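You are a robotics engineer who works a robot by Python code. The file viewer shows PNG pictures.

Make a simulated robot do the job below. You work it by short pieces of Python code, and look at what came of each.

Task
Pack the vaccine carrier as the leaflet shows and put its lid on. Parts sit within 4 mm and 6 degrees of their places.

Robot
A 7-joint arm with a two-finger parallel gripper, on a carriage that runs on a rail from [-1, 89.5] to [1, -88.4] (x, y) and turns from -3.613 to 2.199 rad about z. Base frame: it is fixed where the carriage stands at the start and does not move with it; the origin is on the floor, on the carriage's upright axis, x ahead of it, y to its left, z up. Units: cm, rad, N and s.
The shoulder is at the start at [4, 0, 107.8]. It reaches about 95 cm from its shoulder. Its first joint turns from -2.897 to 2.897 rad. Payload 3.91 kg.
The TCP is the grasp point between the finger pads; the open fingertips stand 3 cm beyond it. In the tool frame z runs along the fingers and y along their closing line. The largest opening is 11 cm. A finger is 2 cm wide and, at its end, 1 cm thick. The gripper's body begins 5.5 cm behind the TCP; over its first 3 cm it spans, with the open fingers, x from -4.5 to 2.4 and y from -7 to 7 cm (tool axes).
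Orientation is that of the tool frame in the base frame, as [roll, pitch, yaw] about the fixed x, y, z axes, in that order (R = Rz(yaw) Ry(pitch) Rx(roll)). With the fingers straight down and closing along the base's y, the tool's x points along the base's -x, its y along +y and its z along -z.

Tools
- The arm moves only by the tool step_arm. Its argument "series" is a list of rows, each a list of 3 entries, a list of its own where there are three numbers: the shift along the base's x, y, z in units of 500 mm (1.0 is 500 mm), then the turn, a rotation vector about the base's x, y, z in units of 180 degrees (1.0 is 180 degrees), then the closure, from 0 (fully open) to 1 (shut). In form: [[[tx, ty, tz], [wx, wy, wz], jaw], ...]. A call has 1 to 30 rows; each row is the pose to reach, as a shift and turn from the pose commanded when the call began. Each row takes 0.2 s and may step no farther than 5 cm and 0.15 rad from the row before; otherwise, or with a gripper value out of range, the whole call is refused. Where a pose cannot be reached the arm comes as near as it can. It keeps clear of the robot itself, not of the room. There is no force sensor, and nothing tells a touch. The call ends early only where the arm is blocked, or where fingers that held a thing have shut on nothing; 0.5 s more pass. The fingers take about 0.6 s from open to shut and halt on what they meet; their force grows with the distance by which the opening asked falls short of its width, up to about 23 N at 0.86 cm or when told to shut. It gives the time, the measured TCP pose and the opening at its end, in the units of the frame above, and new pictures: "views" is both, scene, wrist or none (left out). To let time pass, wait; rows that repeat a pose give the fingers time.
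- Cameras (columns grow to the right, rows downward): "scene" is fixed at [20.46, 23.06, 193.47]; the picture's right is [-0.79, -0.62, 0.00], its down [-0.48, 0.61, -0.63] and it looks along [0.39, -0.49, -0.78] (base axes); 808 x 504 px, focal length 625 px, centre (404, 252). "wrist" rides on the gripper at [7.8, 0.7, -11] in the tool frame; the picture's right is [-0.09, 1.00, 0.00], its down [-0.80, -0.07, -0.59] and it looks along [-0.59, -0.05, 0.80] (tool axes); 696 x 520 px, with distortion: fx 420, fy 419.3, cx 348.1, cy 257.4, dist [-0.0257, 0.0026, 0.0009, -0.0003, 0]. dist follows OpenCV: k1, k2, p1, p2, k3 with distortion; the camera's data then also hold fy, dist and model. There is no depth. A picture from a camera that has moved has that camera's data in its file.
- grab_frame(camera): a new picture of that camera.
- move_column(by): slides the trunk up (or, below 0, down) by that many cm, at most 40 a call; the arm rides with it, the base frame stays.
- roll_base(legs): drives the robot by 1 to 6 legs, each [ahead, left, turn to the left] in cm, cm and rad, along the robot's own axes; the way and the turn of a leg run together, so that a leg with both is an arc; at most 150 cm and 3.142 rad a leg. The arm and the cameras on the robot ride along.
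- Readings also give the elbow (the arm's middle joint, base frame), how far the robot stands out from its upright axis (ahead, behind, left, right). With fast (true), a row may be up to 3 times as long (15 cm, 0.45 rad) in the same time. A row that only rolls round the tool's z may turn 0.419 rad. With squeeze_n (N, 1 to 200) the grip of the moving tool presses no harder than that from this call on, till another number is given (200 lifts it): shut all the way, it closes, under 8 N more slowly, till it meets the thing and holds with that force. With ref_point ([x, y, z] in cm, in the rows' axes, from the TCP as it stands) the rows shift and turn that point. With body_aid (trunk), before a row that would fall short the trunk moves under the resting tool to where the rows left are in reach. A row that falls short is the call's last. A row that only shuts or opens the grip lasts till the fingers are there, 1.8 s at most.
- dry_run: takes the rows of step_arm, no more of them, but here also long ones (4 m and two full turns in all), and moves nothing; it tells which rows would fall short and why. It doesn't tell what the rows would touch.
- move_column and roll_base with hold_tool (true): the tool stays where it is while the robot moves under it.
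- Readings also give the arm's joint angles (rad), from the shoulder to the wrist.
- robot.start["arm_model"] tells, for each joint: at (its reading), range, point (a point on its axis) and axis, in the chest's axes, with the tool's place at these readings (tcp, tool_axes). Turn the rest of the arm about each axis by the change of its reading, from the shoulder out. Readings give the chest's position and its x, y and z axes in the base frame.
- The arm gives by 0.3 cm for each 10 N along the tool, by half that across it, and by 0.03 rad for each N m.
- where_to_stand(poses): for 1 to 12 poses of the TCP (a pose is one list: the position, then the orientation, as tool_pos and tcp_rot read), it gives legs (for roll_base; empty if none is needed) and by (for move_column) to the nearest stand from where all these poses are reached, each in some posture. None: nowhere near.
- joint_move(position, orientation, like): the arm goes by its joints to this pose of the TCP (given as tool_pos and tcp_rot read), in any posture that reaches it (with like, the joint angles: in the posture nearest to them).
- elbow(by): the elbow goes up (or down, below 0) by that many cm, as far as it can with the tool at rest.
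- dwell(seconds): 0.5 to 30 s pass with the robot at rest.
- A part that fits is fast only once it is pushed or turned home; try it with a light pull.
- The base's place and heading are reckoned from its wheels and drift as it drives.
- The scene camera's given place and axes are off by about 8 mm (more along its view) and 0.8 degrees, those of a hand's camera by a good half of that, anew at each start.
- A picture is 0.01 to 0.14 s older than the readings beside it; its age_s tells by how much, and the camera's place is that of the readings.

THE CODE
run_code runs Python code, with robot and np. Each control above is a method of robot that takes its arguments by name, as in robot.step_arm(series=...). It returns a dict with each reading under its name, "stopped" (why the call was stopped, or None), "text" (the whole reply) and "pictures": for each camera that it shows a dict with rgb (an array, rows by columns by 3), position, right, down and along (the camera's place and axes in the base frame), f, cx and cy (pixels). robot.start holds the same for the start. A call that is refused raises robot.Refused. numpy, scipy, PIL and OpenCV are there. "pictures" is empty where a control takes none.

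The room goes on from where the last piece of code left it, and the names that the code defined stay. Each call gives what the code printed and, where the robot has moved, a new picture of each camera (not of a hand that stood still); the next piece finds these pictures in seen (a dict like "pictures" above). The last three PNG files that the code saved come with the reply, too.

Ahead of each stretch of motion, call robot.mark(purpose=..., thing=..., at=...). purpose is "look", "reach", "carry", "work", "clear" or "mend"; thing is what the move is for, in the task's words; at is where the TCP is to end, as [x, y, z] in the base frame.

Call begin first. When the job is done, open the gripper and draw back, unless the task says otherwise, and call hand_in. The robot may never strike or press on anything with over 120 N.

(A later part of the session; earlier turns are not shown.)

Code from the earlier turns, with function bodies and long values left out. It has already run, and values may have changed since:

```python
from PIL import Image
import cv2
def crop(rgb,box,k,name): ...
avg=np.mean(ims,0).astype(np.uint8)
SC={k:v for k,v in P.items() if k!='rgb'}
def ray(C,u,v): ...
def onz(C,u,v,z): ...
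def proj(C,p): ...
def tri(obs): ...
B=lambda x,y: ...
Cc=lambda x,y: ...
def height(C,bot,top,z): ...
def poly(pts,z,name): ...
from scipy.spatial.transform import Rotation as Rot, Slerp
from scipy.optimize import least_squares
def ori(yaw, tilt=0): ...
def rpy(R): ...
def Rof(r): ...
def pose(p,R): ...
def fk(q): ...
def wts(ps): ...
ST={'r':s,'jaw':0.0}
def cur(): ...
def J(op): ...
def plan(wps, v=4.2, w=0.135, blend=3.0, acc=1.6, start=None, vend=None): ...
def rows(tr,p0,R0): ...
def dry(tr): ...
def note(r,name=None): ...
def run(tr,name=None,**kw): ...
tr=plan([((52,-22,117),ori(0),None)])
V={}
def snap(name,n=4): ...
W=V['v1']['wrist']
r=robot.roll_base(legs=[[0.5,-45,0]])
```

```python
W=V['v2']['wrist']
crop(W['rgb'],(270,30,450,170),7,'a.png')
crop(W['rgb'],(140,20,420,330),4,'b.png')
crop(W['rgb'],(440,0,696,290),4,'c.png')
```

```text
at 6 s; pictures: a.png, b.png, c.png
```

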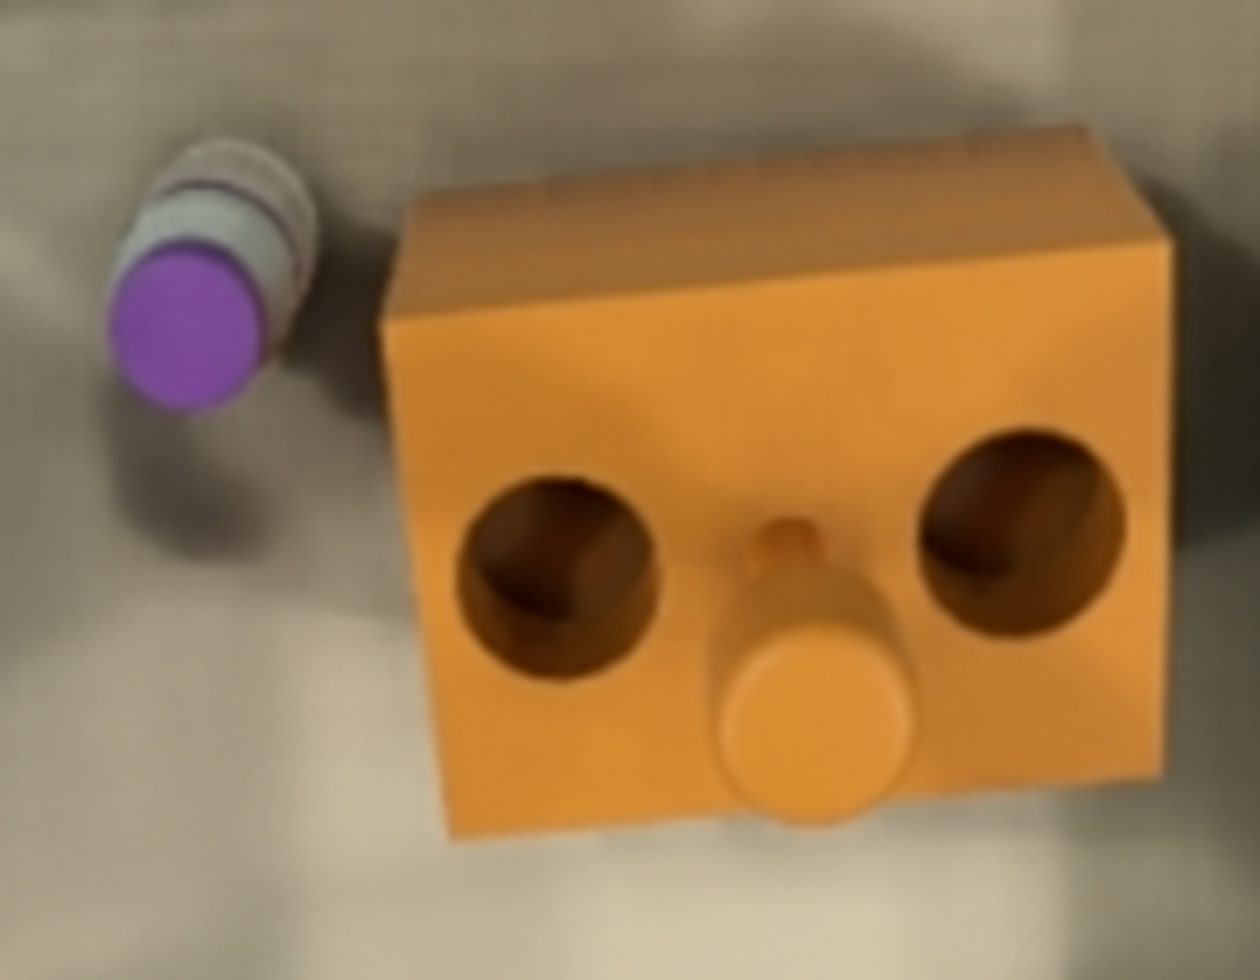

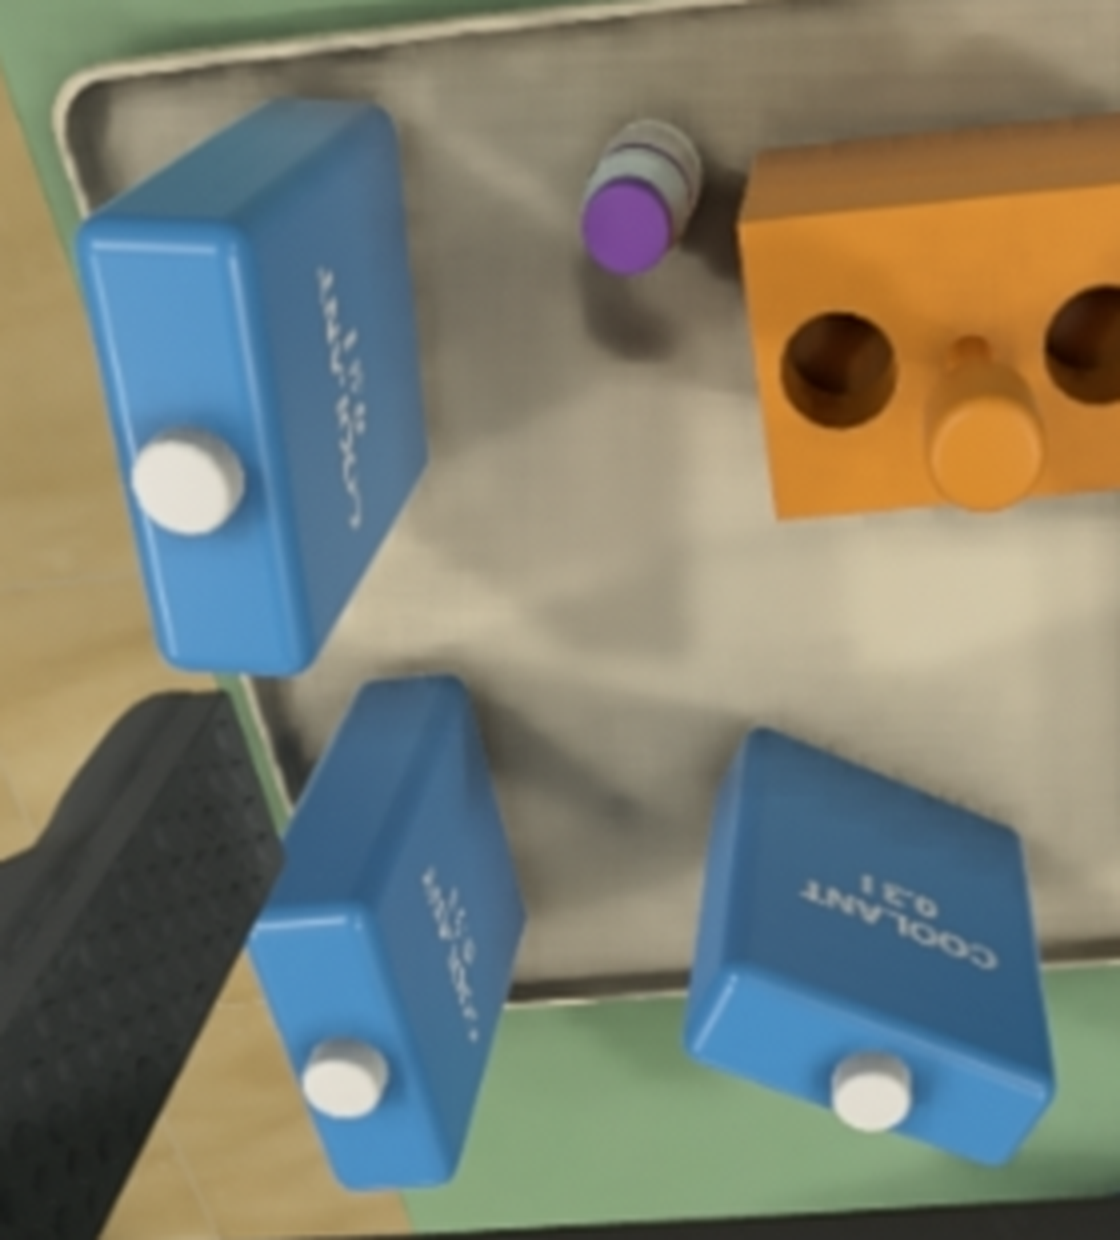

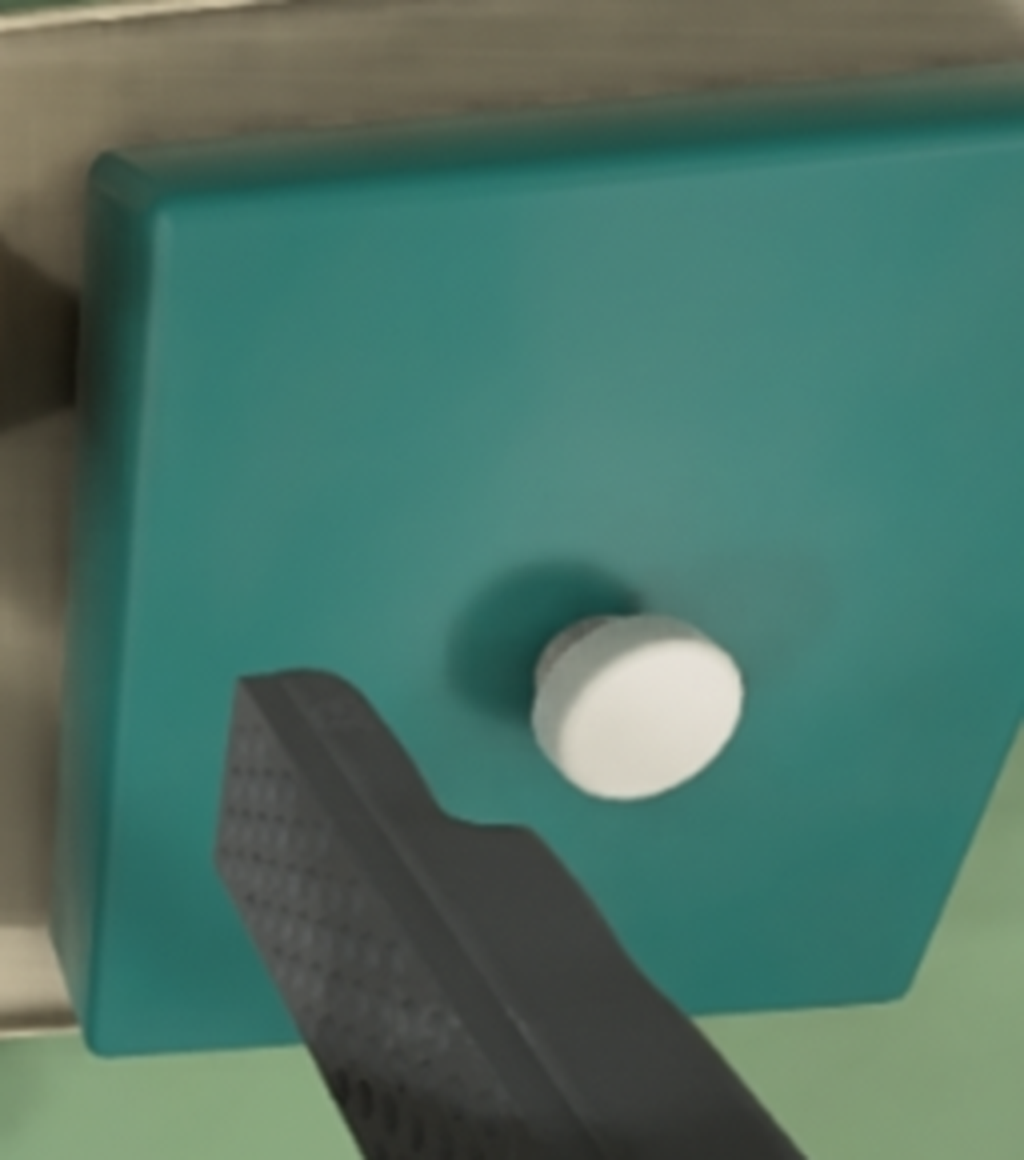

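```python
crop(V['v2']['scene']['rgb'],(520,30,650,160),8,'d.png')
crop(avg,(490,175,570,245),14,'e.png')
crop(avg,(280,285,445,430),8,'f.png')
```

```text
at 6 s; pictures: d.png, e.png, f.png
```

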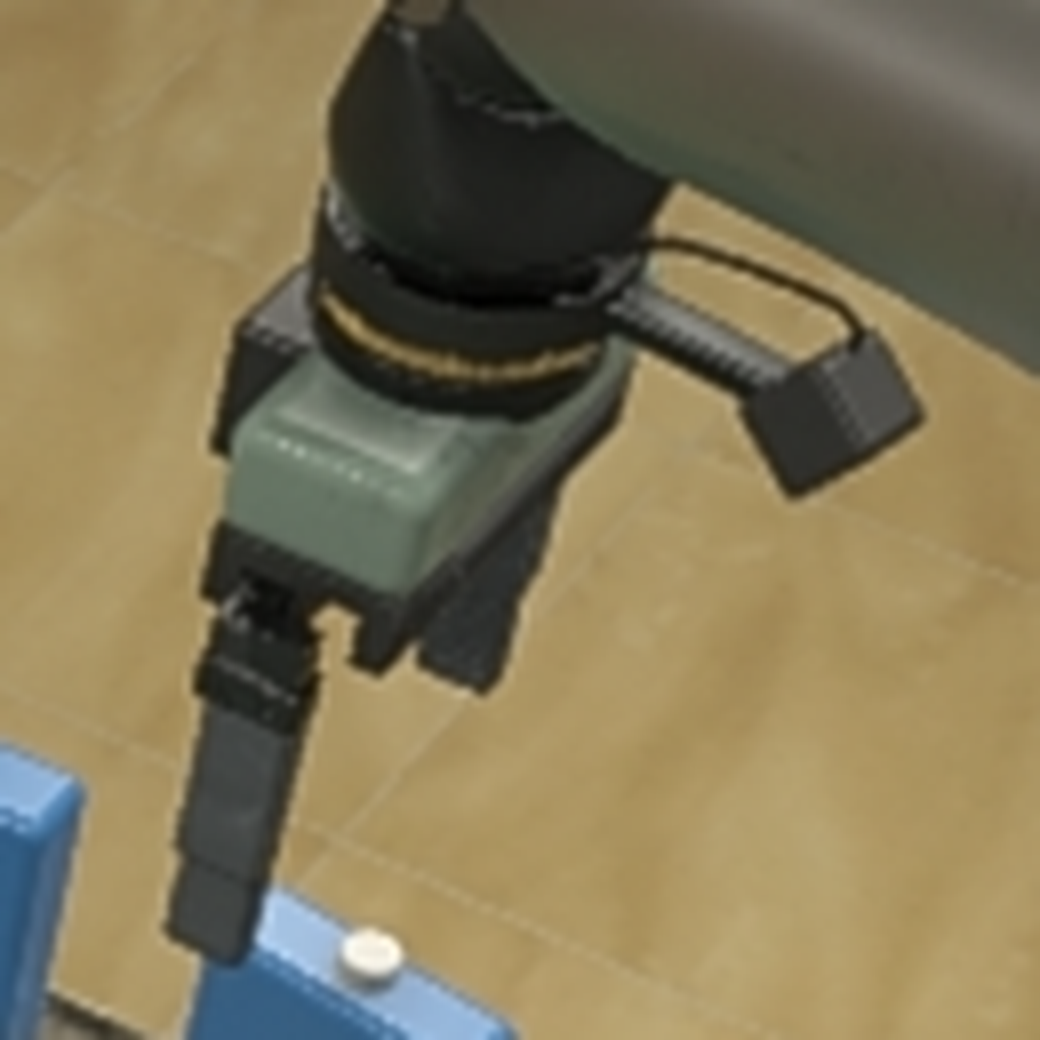

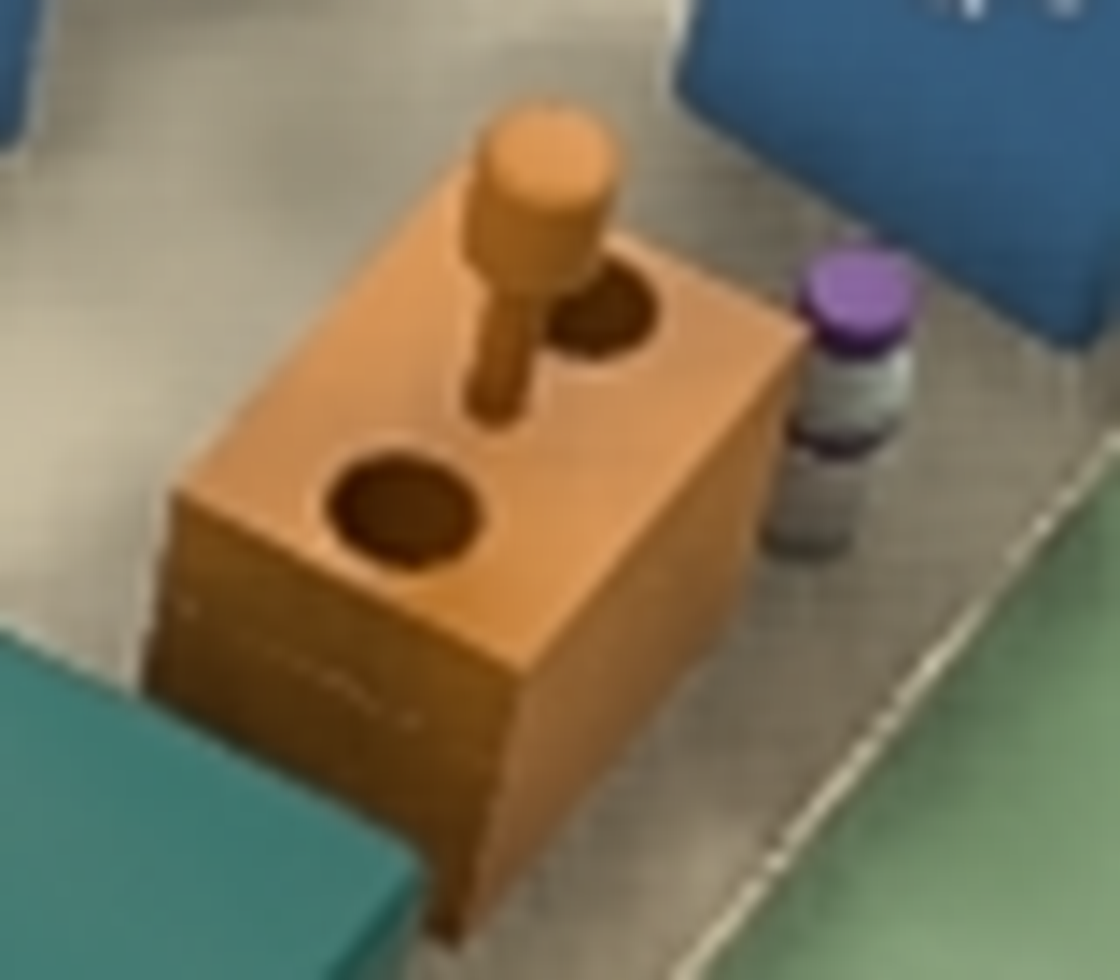

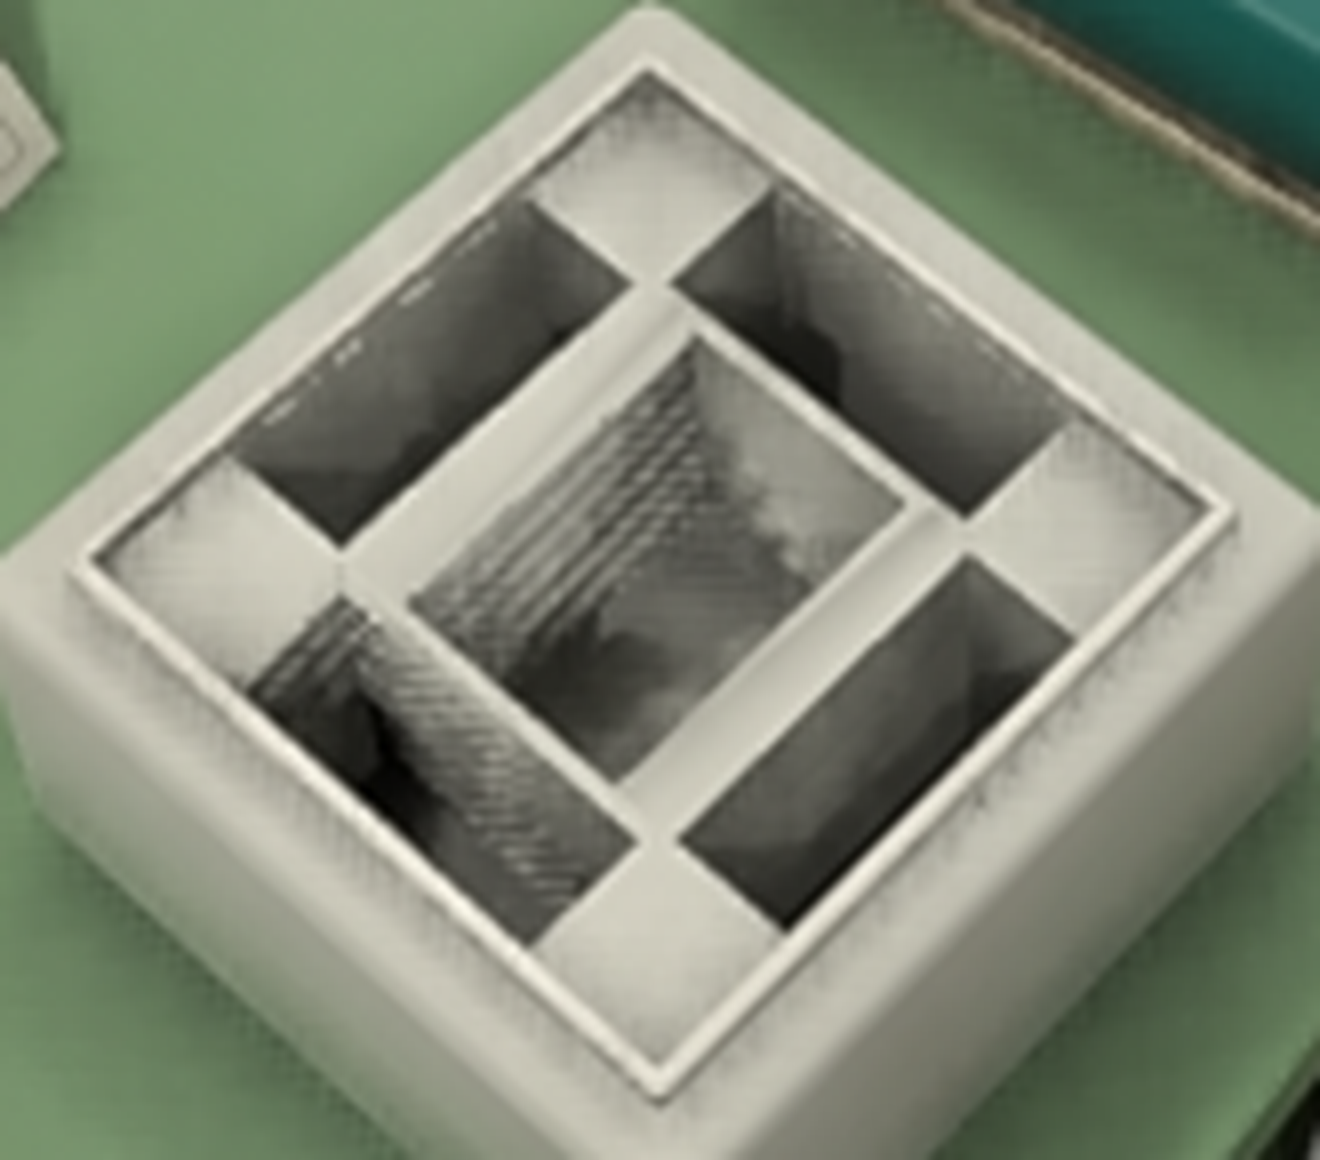

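```python
np.set_printoptions(precision=3,suppress=True,linewidth=160)
def camR(C): 
    M=np.stack([C['right'],C['down'],C['along']],1);U,_,Vt=np.linalg.svd(M);return U@Vt
for n in V:
    v=V[n];print(v['R'].T@(v['wrist']['position']-v['p']),(v['R'].T@camR(v['wrist'])).T.ravel())
TC=np.mean([V[n]['R'].T@(V[n]['wrist']['position']-V[n]['p']) for n in V],0)
RC=Rot.from_matrix([V[n]['R'].T@camR(V[n]['wrist']) for n in V]).mean().as_matrix()
PR={};X={};OB=[];STAND={'v1':'s0'}
def par(n,m,sg):
    m=np.atleast_1d(np.array(m,float));PR[n]=(m,np.ones_like(m)*sg);X[n]=m.copy()
def rv(a): return cv2.Rodrigues(np.array(a,float))[0]
def Rz(d):
    a=np.radians(d);return np.array([[np.cos(a),-np.sin(a),0],[np.sin(a),np.cos(a),0],[0,0,1]])
def toolpose(n,x=None):
    x=X if x is None else x;v=V[n]
    if 'Rc' not in v:
        v['Rc']=camR(v['wrist'])@RC.T;v['pc']=v['wrist']['position']-v['Rc']@TC
    p,R=v['pc'],v['Rc']
    if 'e_'+n in x: e=x['e_'+n];p=p+e[:3];R=rv(e[3:])@R
    if n in STAND:
        e=x[STAND[n]];c=np.array(v['r']['chest position']);Q=Rz(e[2]);p=Q@(p-c)+c+[e[0],e[1],0];R=Q@R
    return p,R
def cam(n,x=None):
    x=X if x is None else x
    if n=='S':
        R=rv(x['sc'][3:])@SCR;C=dict(SC);C['position']=SC['position']+x['sc'][:3]
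    else:
        p,Rt=(np.zeros(3),np.eye(3)) if n=='T' else toolpose(n,x)
        C=dict(V['v1' if n=='T' else n]['wrist']);R=Rt@rv(x['wc'][3:])@RC;C['position']=p+Rt@(TC+x['wc'][:3])
    C['right'],C['down'],C['along']=R.T;return C
SCR=camR(SC)
def ob(view,fn,uv,sg=0.4,tag=''):
    if view not in('S','T') and 'e_'+view not in PR: par('e_'+view,np.zeros(6),np.array([.06]*3+[.0012]*3))
    OB.append((view,fn,np.array(uv,float),sg,tag))
def px(x0,y0,k): return lambda x,y:(x0+x/k-.5,y0+y/k-.5)
def solve(show=(),thr=0.9):
    names=list(PR);sz=[len(PR[n][0]) for n in names];ix=np.r_[0,np.cumsum(sz)]
    m=np.concatenate([PR[n][0] for n in names]);sg=np.concatenate([PR[n][1] for n in names])
    un=lambda z:{n:(m+z*sg)[ix[i]:ix[i+1]] for i,n in enumerate(names)}
    groups={}
    for o in OB: groups.setdefault(o[0],[]).append(o)
    def res(z):
        x=un(z);out=[z]
        for g,os_ in groups.items():
            q=proj(cam(g,x),[o[1](x) for o in os_]);e=((q-[o[2] for o in os_])/np.array([o[3] for o in os_])[:,None]).ravel()
            out.append(np.sign(e)*np.sqrt(8*(np.sqrt(1+e*e/4)-1)+1e-18))
        return np.concatenate(out)
    z0=(np.concatenate([X[n] for n in names])-m)/sg
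    so=least_squares(res,z0,diff_step=None,x_scale='jac',max_nfev=40);X.update(un(so.x))
    sd=np.sqrt(np.diag(np.linalg.inv(so.jac.T@so.jac)))*sg
    print('cost',so.cost,'n',len(OB))
    for i,n in enumerate(names):
        if n in show or show=='all': print(n,X[n],'+-',sd[ix[i]:ix[i+1]])
    for o in OB:
        e=proj(cam(o[0]),o[1](X))[0]-o[2]
        if np.linalg.norm(e)>thr: print('  res',o[0],o[4],e)
par('sc',np.zeros(6),np.array([.7]*3+[.011]*3));par('wc',np.zeros(6),np.array([.35]*3+[.006]*3))
par('s0',[0,0,0],np.array([.15,.5,.15]))
par('car',[60.3,-15.8,96,-4],5);par('cd',[8.7,5.1,4.6,3.3,4.6,.6,9],2)  # rim in, slot in, slot half len, centre a,b, rim h, depth
par('rack',[57.5,-67.5,93,0],5);par('rd',[3,4.4,2.7,5.3,6.7],2)
def loc(n,f): return lambda x:x[n][:3]+Rz(x[n][3])@np.array(f(x),float)
rim=lambda a,b:loc('car',lambda x:(a*x['cd'][0],b*x['cd'][0],x['cd'][5]))
sx=lambda a,b:loc('car',lambda x:(a*x['cd'][1],b*x['cd'][2],0))
sy=lambda a,b:loc('car',lambda x:(a*x['cd'][2],b*x['cd'][1],0))
ce=lambda a,b:loc('car',lambda x:(a*x['cd'][3],b*x['cd'][4],0))
FN={'rim':rim,'sx':sx,'sy':sy,'ce':ce}
def obs(view,f,L,sg=.4):
    for k,a,b,u,v in L: ob(view,FN[k](a,b),f(u,v),sg,f'{k}{a}{b}')
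obs('v1',px(320,0,4),[('rim',-1,-1,153,182),('rim',-1,1,1216,176),('rim',1,-1,157,1031),('sx',-1,-1,381,388),('sx',-1,1,896,385),('sy',-1,-1,350,417),('sy',1,-1,322,855),('sy',-1,1,917,413),('sx',1,-1,344,877),('ce',-1,-1,373,486),('ce',-1,1,869,481),('ce',1,-1,353,798)])
ob('v1',loc('car',lambda x:(-x['cd'][1],x['cd'][2],-x['cd'][6])),px(320,0,4)(752,271),1.5,'floor')
obs('S',px(280,285,8),[('rim',1,-1,648,68),('rim',-1,-1,1209,509),('rim',-1,1,658,1074),('rim',1,1,88,560),('sx',1,-1,636,284),('sx',1,1,342,551),('sy',1,-1,670,284),('sy',-1,-1,965,522),('sx',-1,-1,968,551),('sx',-1,1,676,839),('sy',-1,1,640,841),('sy',1,1,343,592),('ce',1,-1,696,331),('ce',-1,-1,909,503),('ce',-1,1,617,786),('ce',1,1,405,603)],.3)
FN['rt']=lambda a,b:loc('rack',lambda x:(a*x['rd'][0],b*x['rd'][1],0))
FN['rb']=lambda a,b:loc('rack',lambda x:(a*x['rd'][0],b*x['rd'][1],-x['rd'][4]))
FN['rh']=lambda a,b:loc('rack',lambda x:(0,b*x['rd'][2],0))
FN['rk']=lambda a,b:loc('rack',lambda x:(0,0,x['rd'][3]))
f=px(270,30,7);obs('v2',f,[('rt',-1,-1,381,324),('rt',-1,1,1174,239),('rt',1,1,1163,775),('rt',1,-1,451,841),('rh',0,-1,559,578),('rh',0,1,1022,533),('rk',0,0,815,726),('rb',-1,-1,413,196),('rb',-1,1,1087,124)])
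g=px(490,175,14);obs('S',g,[('rt',1,1,172,490),('rt',-1,1,525,672),('rt',-1,-1,812,325),('rh',0,1,405,511),('rh',0,-1,588,305),('rk',0,0,550,155),('rb',-1,1,455,955)],.35)
def pt(n): return lambda x:x[n][:3]
par('vi2',[54.7,-74.8,91.5],5);ob('v2',pt('vi2'),f(186,331),tag='vi2');ob('S',pt('vi2'),g(860,288),.3,'vi2')
f=px(140,20,4)
for n,p0,a,b in (('p4',(56,-82,98),(182,487),(1032,295)),('p3',(71,-82,98),(341,1083),(762,151)),('p2',(72,-70,98),(870,1099),(589,285))):
    par(n,p0,5);ob('v2',pt(n),f(*a),.5,n);ob('S',pt(n),B(*b),.35,n)
par('lk',[64,-49,95],5);ob('v1',pt('lk'),px(0,20,4)(406,808),.6,'lk');ob('v2',pt('lk'),px(440,0,4)(650,718),.6,'lk');ob('S',pt('lk'),B(455,724),.35,'lk')
par('fg',[1.0,5.505,3.0],np.array([.08,.04,.1]))
fg=lambda a,b:(lambda x:np.array([a*x['fg'][0],b*x['fg'][1],x['fg'][2]]))
FN['fg']=fg
obs('T',px(0,20,4),[('fg',1,-1,790,691),('fg',-1,-1,845,858)],.7);obs('T',px(440,0,4),[('fg',1,1,239,678),('fg',-1,1,215,860)],.7)
def ontool(n,fn):
    if 'e_'+n not in PR: par('e_'+n,np.zeros(6),np.array([.06]*3+[.0012]*3))
    def h(x):
        p,R=toolpose(n,x);return p+R@fn(x)
    return h
for n,f,L in (('v2',px(520,30,8),[(1,487,697),(-1,415,662)]),('v1',px(350,190,8),[(1,795,603),(-1,712,556)])):
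    for a,u,v in L: ob('S',ontool(n,fg(a,-1)),f(u,v),.6,'fing'+n)
solve('all')
```

```text
[  7.711   0.659 -11.134] [-0.089  0.996 -0.002 -0.801 -0.073 -0.594 -0.592 -0.051  0.804]
[  7.659   0.659 -10.9  ] [-0.09   0.996  0.    -0.8   -0.072 -0.596 -0.594 -0.054  0.803]
cost 32.60147685572631 n 64
sc [ 0.043 -0.142 -0.161  0.017  0.008 -0.003] +- [0.367 0.492 0.511 0.003 0.003 0.002]
wc [ 0.059  0.266  0.133  0.014 -0.002  0.001] +- [0.066 0.048 0.127 0.002 0.003 0.002]
s0 [-0.046 -0.012 -0.019] +- [0.116 0.256 0.112]
car [ 58.465 -13.288  97.501  -4.169] +- [0.17  0.265 0.269 0.145]
cd [8.49  5.012 4.498 3.229 4.486 0.79  8.544] +- [0.058 0.035 0.032 0.028 0.033 0.038 0.356]
rack [ 55.864 -64.233  92.992   0.862] +- [0.103 0.079 0.23  0.188]
rd [3.07  4.394 2.709 5.533 6.802] +- [0.022 0.027 0.026 0.081 0.108]
e_v1 [-0.007 -0.    -0.002 -0.    -0.    -0.   ] +- [0.058 0.06  0.059 0.001 0.001 0.001]
e_v2 [ 0.009 -0.002  0.003 -0.     0.    -0.   ] +- [0.058 0.06  0.059 0.001 0.001 0.001]
vi2 [ 53.061 -71.076  91.639] +- [0.106 0.099 0.273]
p4 [ 55.171 -78.787  98.602] +- [0.128 0.16  0.296]
p3 [ 69.57  -79.718  98.541] +- [0.205 0.167 0.274]
p2 [ 70.908 -67.486  98.621] +- [0.179 0.102 0.236]
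lk [ 62.569 -45.933  95.18 ] +- [0.131 0.13  0.222]
fg [0.944 5.527 2.987] +- [0.015 0.035 0.096]
  res S sy11 [-0.165 -1.192]
at 6 s; pictures: none, as the robot has not moved
```

```python
robot.mark(purpose='reach',thing='vial rack',at=[55.86,-64.23,97.7])
tr=plan([((55.86,-64.23,103.0),ori(0.86),J(4.6))])
run(tr,'v3');snap('v3')
crop(V['v3']['wrist']['rgb'],(210,20,490,280),4,'a.png')
crop(V['v3']['scene']['rgb'],(480,120,600,240),8,'b.png')
```

```text
stopped None t 8.3 pos [55.94, -64.5, 102.87] rot [-3.141, -0.002, -3.13] open 4.61 q [0.178, 0.538, -0.26, 1.592, 0.15, 1.033, -0.492] base [0.56, -44.48, -0.002] chest [0.62, -44.7, 107.82] elbow [26.47, -49.83, 138.65]
at 8 s; pictures: scene, wrist, a.png, b.png
```

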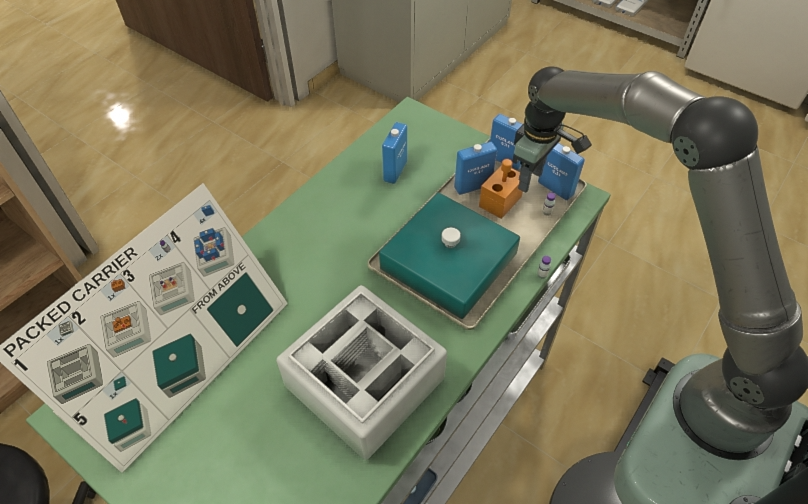

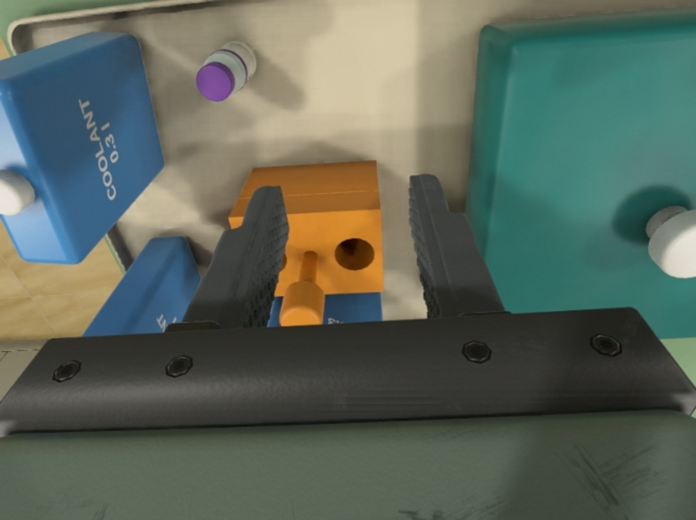

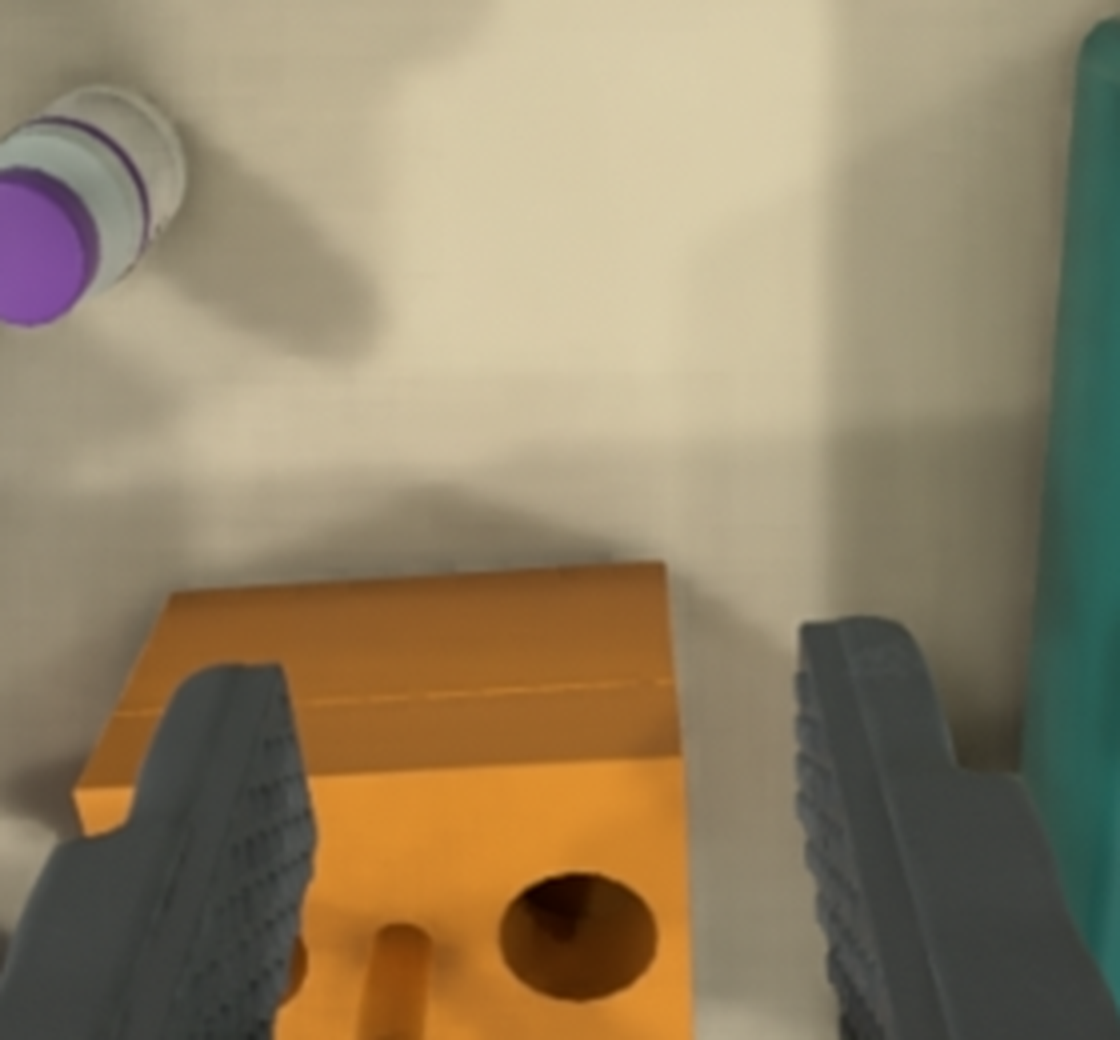

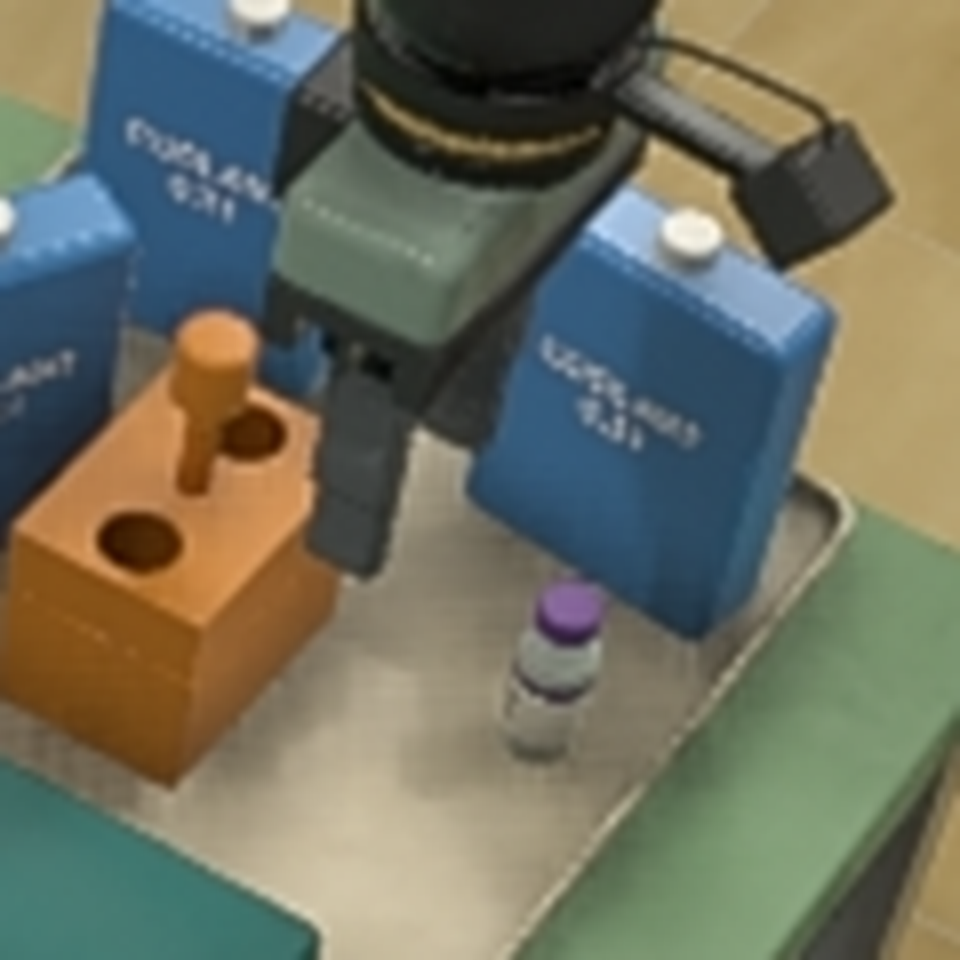

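```python
crop(V['v3']['wrist']['rgb'],(220,150,400,330),6,'a.png')
crop(V['v3']['wrist']['rgb'],(0,10,280,290),4,'b.png')
n_=robot.grab_frame(camera='wrist')['pictures']['wrist']['rgb'].astype(float)
print(np.abs(cv2.blur(n_-V['v3']['wrist']['rgb'],(3,3))).max())
d=np.abs(V['v3']['scene']['rgb'].astype(float)-avg).max(2);Image.fromarray(np.clip(d*4,0,255).astype(np.uint8)).save('c.png')
```

```text
3.222222222222222
at 8 s; pictures: a.png, b.png, c.png
```

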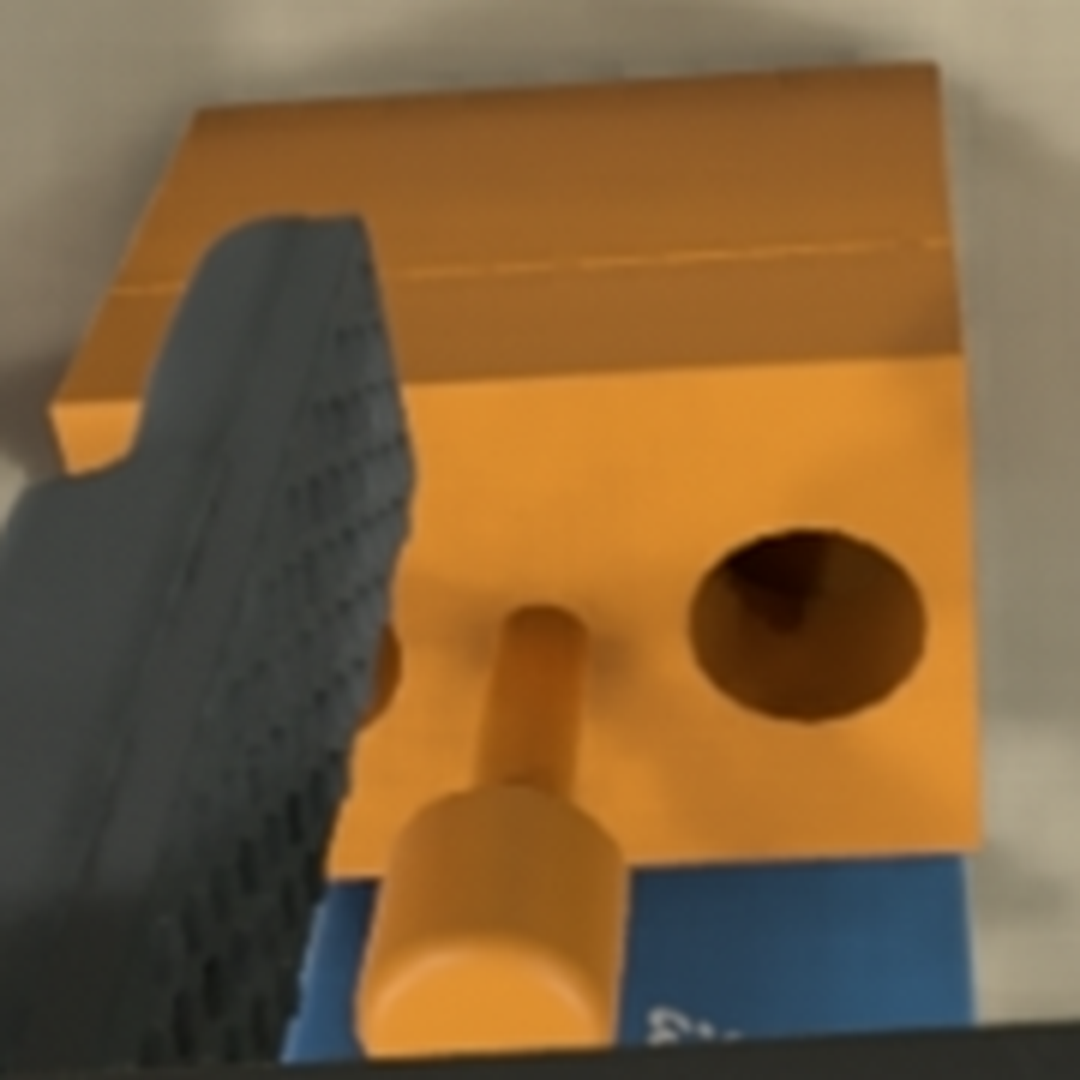

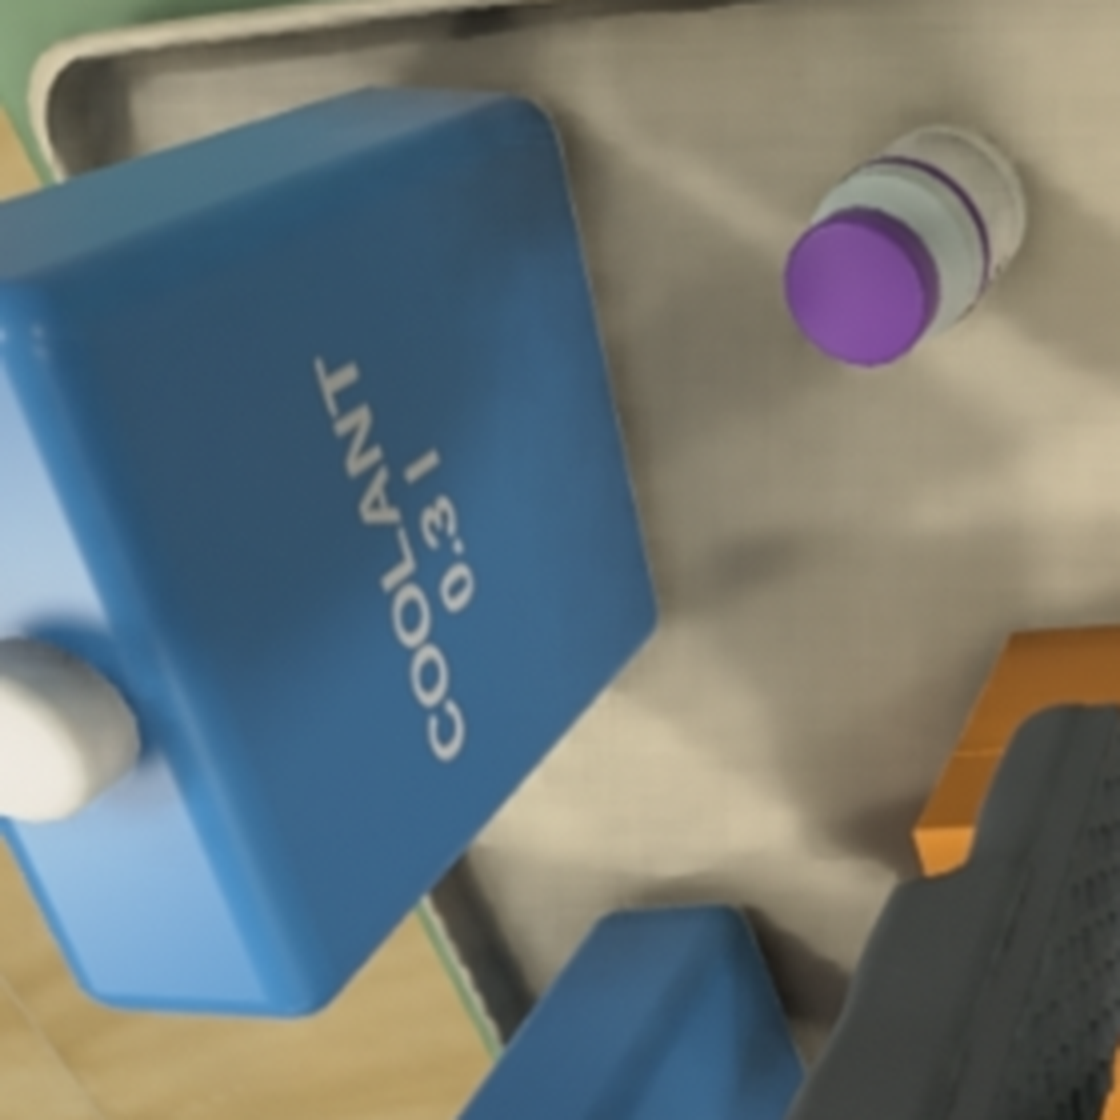

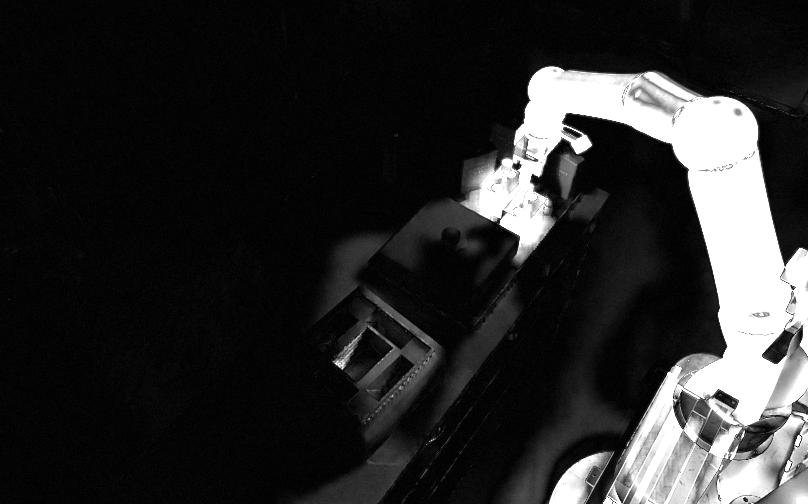

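```python
def rackfn(n,sfx):
    FN['rt'+sfx]=lambda a,b:loc(n,lambda x:(a*x['rd'][0],b*x['rd'][1],0))
    FN['rb'+sfx]=lambda a,b:loc(n,lambda x:(a*x['rd'][0],b*x['rd'][1],-x['rd'][4]))
    FN['rh'+sfx]=lambda a,b:loc(n,lambda x:(0,b*x['rd'][2],0))
    FN['rk'+sfx]=lambda a,b:loc(n,lambda x:(0,0,x['rd'][3]))
par('rack2',[63,-66,93,2],5);rackfn('rack2','2')
obs('v3',px(220,150,6),[('rb2',-1,-1,198,108),('rb2',-1,1,938,61),('rt2',-1,-1,48,407),('rt2',-1,1,965,353),('rt2',1,1,983,851),('rh2',0,1,808,628)])
obs('S',px(480,120,8),[('rt2',1,1,14,527),('rt2',-1,1,203,631),('rb2',-1,1,172,790),('rh2',0,1,140,541),('rh2',0,-1,248,432),('rk2',0,0,217,340)],.35)
ob('v3',pt('vi2'),px(0,10,4)(855,293),tag='vi2')
f=px(210,20,4)
for a,b,u,v in ((1,-1,281,663),(1,1,800,624),(-1,-1,317,835)):
    ob('T',(lambda a,b:lambda x:np.array([a*x['fg'][0],b*(x['fg'][1]-3.2),x['fg'][2]]))(a,b),f(u,v),.7,'fg46')
solve('all')
for n in V:
    v=V[n];print(n,v['p']-v['pc'],Rot.from_matrix(v['R']@v['Rc'].T).as_rotvec(),fk(v['r']['joint angles'])[0]+v['r']['chest position']-v['pc'])
```

```text
cost 40.48165426391412 n 80
sc [ 0.085 -0.127 -0.148  0.017  0.009 -0.003] +- [0.346 0.465 0.477 0.003 0.003 0.002]
wc [0.063 0.304 0.059 0.015 0.    0.001] +- [0.051 0.038 0.115 0.002 0.002 0.002]
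s0 [-0.052 -0.025 -0.027] +- [0.113 0.23  0.109]
car [ 58.39  -13.319  97.555  -4.176] +- [0.158 0.226 0.252 0.141]
cd [8.484 5.009 4.495 3.226 4.484 0.792 8.585] +- [0.055 0.033 0.03  0.027 0.032 0.038 0.357]
rack [ 55.766 -64.218  93.106   0.862] +- [0.08  0.06  0.199 0.184]
rd [3.073 4.385 2.703 5.536 6.833] +- [0.019 0.024 0.021 0.067 0.065]
e_v1 [-0.008 -0.    -0.004 -0.    -0.    -0.   ] +- [0.058 0.06  0.059 0.001 0.001 0.001]
e_v2 [-0.009  0.018  0.021  0.     0.    -0.   ] +- [0.048 0.051 0.055 0.001 0.001 0.001]
vi2 [ 52.95  -71.043  91.743] +- [0.078 0.082 0.243]
p4 [ 55.075 -78.745  98.731] +- [0.109 0.149 0.268]
p3 [ 69.461 -79.685  98.639] +- [0.182 0.155 0.247]
p2 [ 70.801 -67.468  98.707] +- [0.157 0.089 0.209]
lk [ 62.472 -45.944  95.271] +- [0.114 0.103 0.198]
fg [0.947 5.563 2.994] +- [0.012 0.022 0.096]
rack2 [ 63.065 -67.281  93.208  -0.191] +- [0.1   0.062 0.178 0.196]
e_v3 [ 0.018 -0.02  -0.017 -0.001  0.     0.   ] +- [0.048 0.05  0.055 0.001 0.001 0.001]
  res S sy11 [-0.162 -1.206]
v1 [ 0.036 -0.018 -0.11 ] [-0.001 -0.001 -0.   ] [-0.082  0.013  0.027]
v2 [-0.036  0.018  0.11 ] [0.001 0.001 0.   ] [ 0.032 -0.049  0.006]
v3 [ 0.107 -0.197 -0.046] [ 0.001 -0.002 -0.001] [ 0.155 -0.107 -0.11 ]
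at 8 s; pictures: none, as the robot has not moved
```

```python
def meas(r,W=None):
    pf,Rf,_=fk(r['joint angles']);A=np.array(r['chest axes']).T
    ps=[np.array(r['tool_pos']),A@pf+r['chest position']];Rs=[Rof(r),A@Rf];wp=[1,.7];wr=[1,.5]
    if W is not None:
        Rc=camR(W)@RC.T;ps.append(W['position']-Rc@TC);Rs.append(Rc);wp.append(1);wr.append(1)
    return np.average(ps,0,wp),Rot.from_matrix(np.array(Rs)).mean(wr).as_matrix()
for n in V: V[n]['pc'],V[n]['Rc']=meas(V[n]['r'],V[n]['wrist'])
ST['est']=(V['v3']['pc'],V['v3']['Rc'])
def cur(): return ST['est']
def run(tr,name=None,mix=0.35,**kw):
    p0,R0=cur()
    for i in range(0,len(tr),30):
        part=tr[i:i+30];last=i+30>=len(tr)
        r=robot.step_arm(series=rows(part,p0,R0),**kw)
        p0,R0,ST['jaw']=part[-1]
        if r['stopped']: print(r['text']);mix=0;break
    after(r,name,p0,R0,mix);return r
def after(r,name,p0=None,R0=None,mix=0):
    ST['r']=r;v=snap(name or '_');v['p'],v['R']=np.array(r['tool_pos']),Rof(r)
    p,R=meas(r,v['wrist']);v['pc'],v['Rc']=p,R
    print(name,'stopped',r['stopped'],'t',r['t'],'pos',p,'open',r['opening'],'q',r['joint angles'],'chest',r['chest position'],'elbow',r['elbow'])
    if p0 is not None:
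        print('   off aim',p-p0,np.degrees(Rot.from_matrix(R@R0.T).as_rotvec()))
        p=p*(1-mix)+p0*mix;R=Rot.from_matrix(np.array([R,R0])).mean([1-mix+1e-9,mix+1e-9]).as_matrix()
    ST['est']=(p,R)
solve(['rack2','wc','car'])
k=X['rack2']
robot.mark(purpose='reach',thing='vial rack',at=[k[0],k[1],97.8])
tr=plan([((60.5,k[1],102.8),ori(k[3]),None),((k[0],k[1],97.8),None,None)],blend=1.5,v=3)
print(dry(tr));run(tr,'v4')
crop(V['v4']['wrist']['rgb'],(200,30,500,310),4,'a.png')
```

```text
cost 39.79560683597894 n 80
wc [ 0.07   0.312  0.06   0.016 -0.     0.001] +- [0.051 0.038 0.114 0.002 0.002 0.002]
car [ 58.433 -13.382  97.505  -4.161] +- [0.158 0.226 0.252 0.141]
rack2 [ 63.11  -67.361  93.182  -0.226] +- [0.1   0.062 0.178 0.196]
  res S sy11 [-0.168 -1.209]
every row is in reach
v4 stopped None t 9.9 pos [ 63.188 -67.325  97.794] open 4.61 q [0.234, 0.789, -0.23, 1.292, 0.19, 1.079, -0.49] chest [0.61, -44.69, 107.82] elbow [33.03, -52.32, 131.98]
   off aim [ 0.078  0.037 -0.006] [ 0.154 -0.182  0.409]
at 10 s; pictures: scene, wrist, a.png
```

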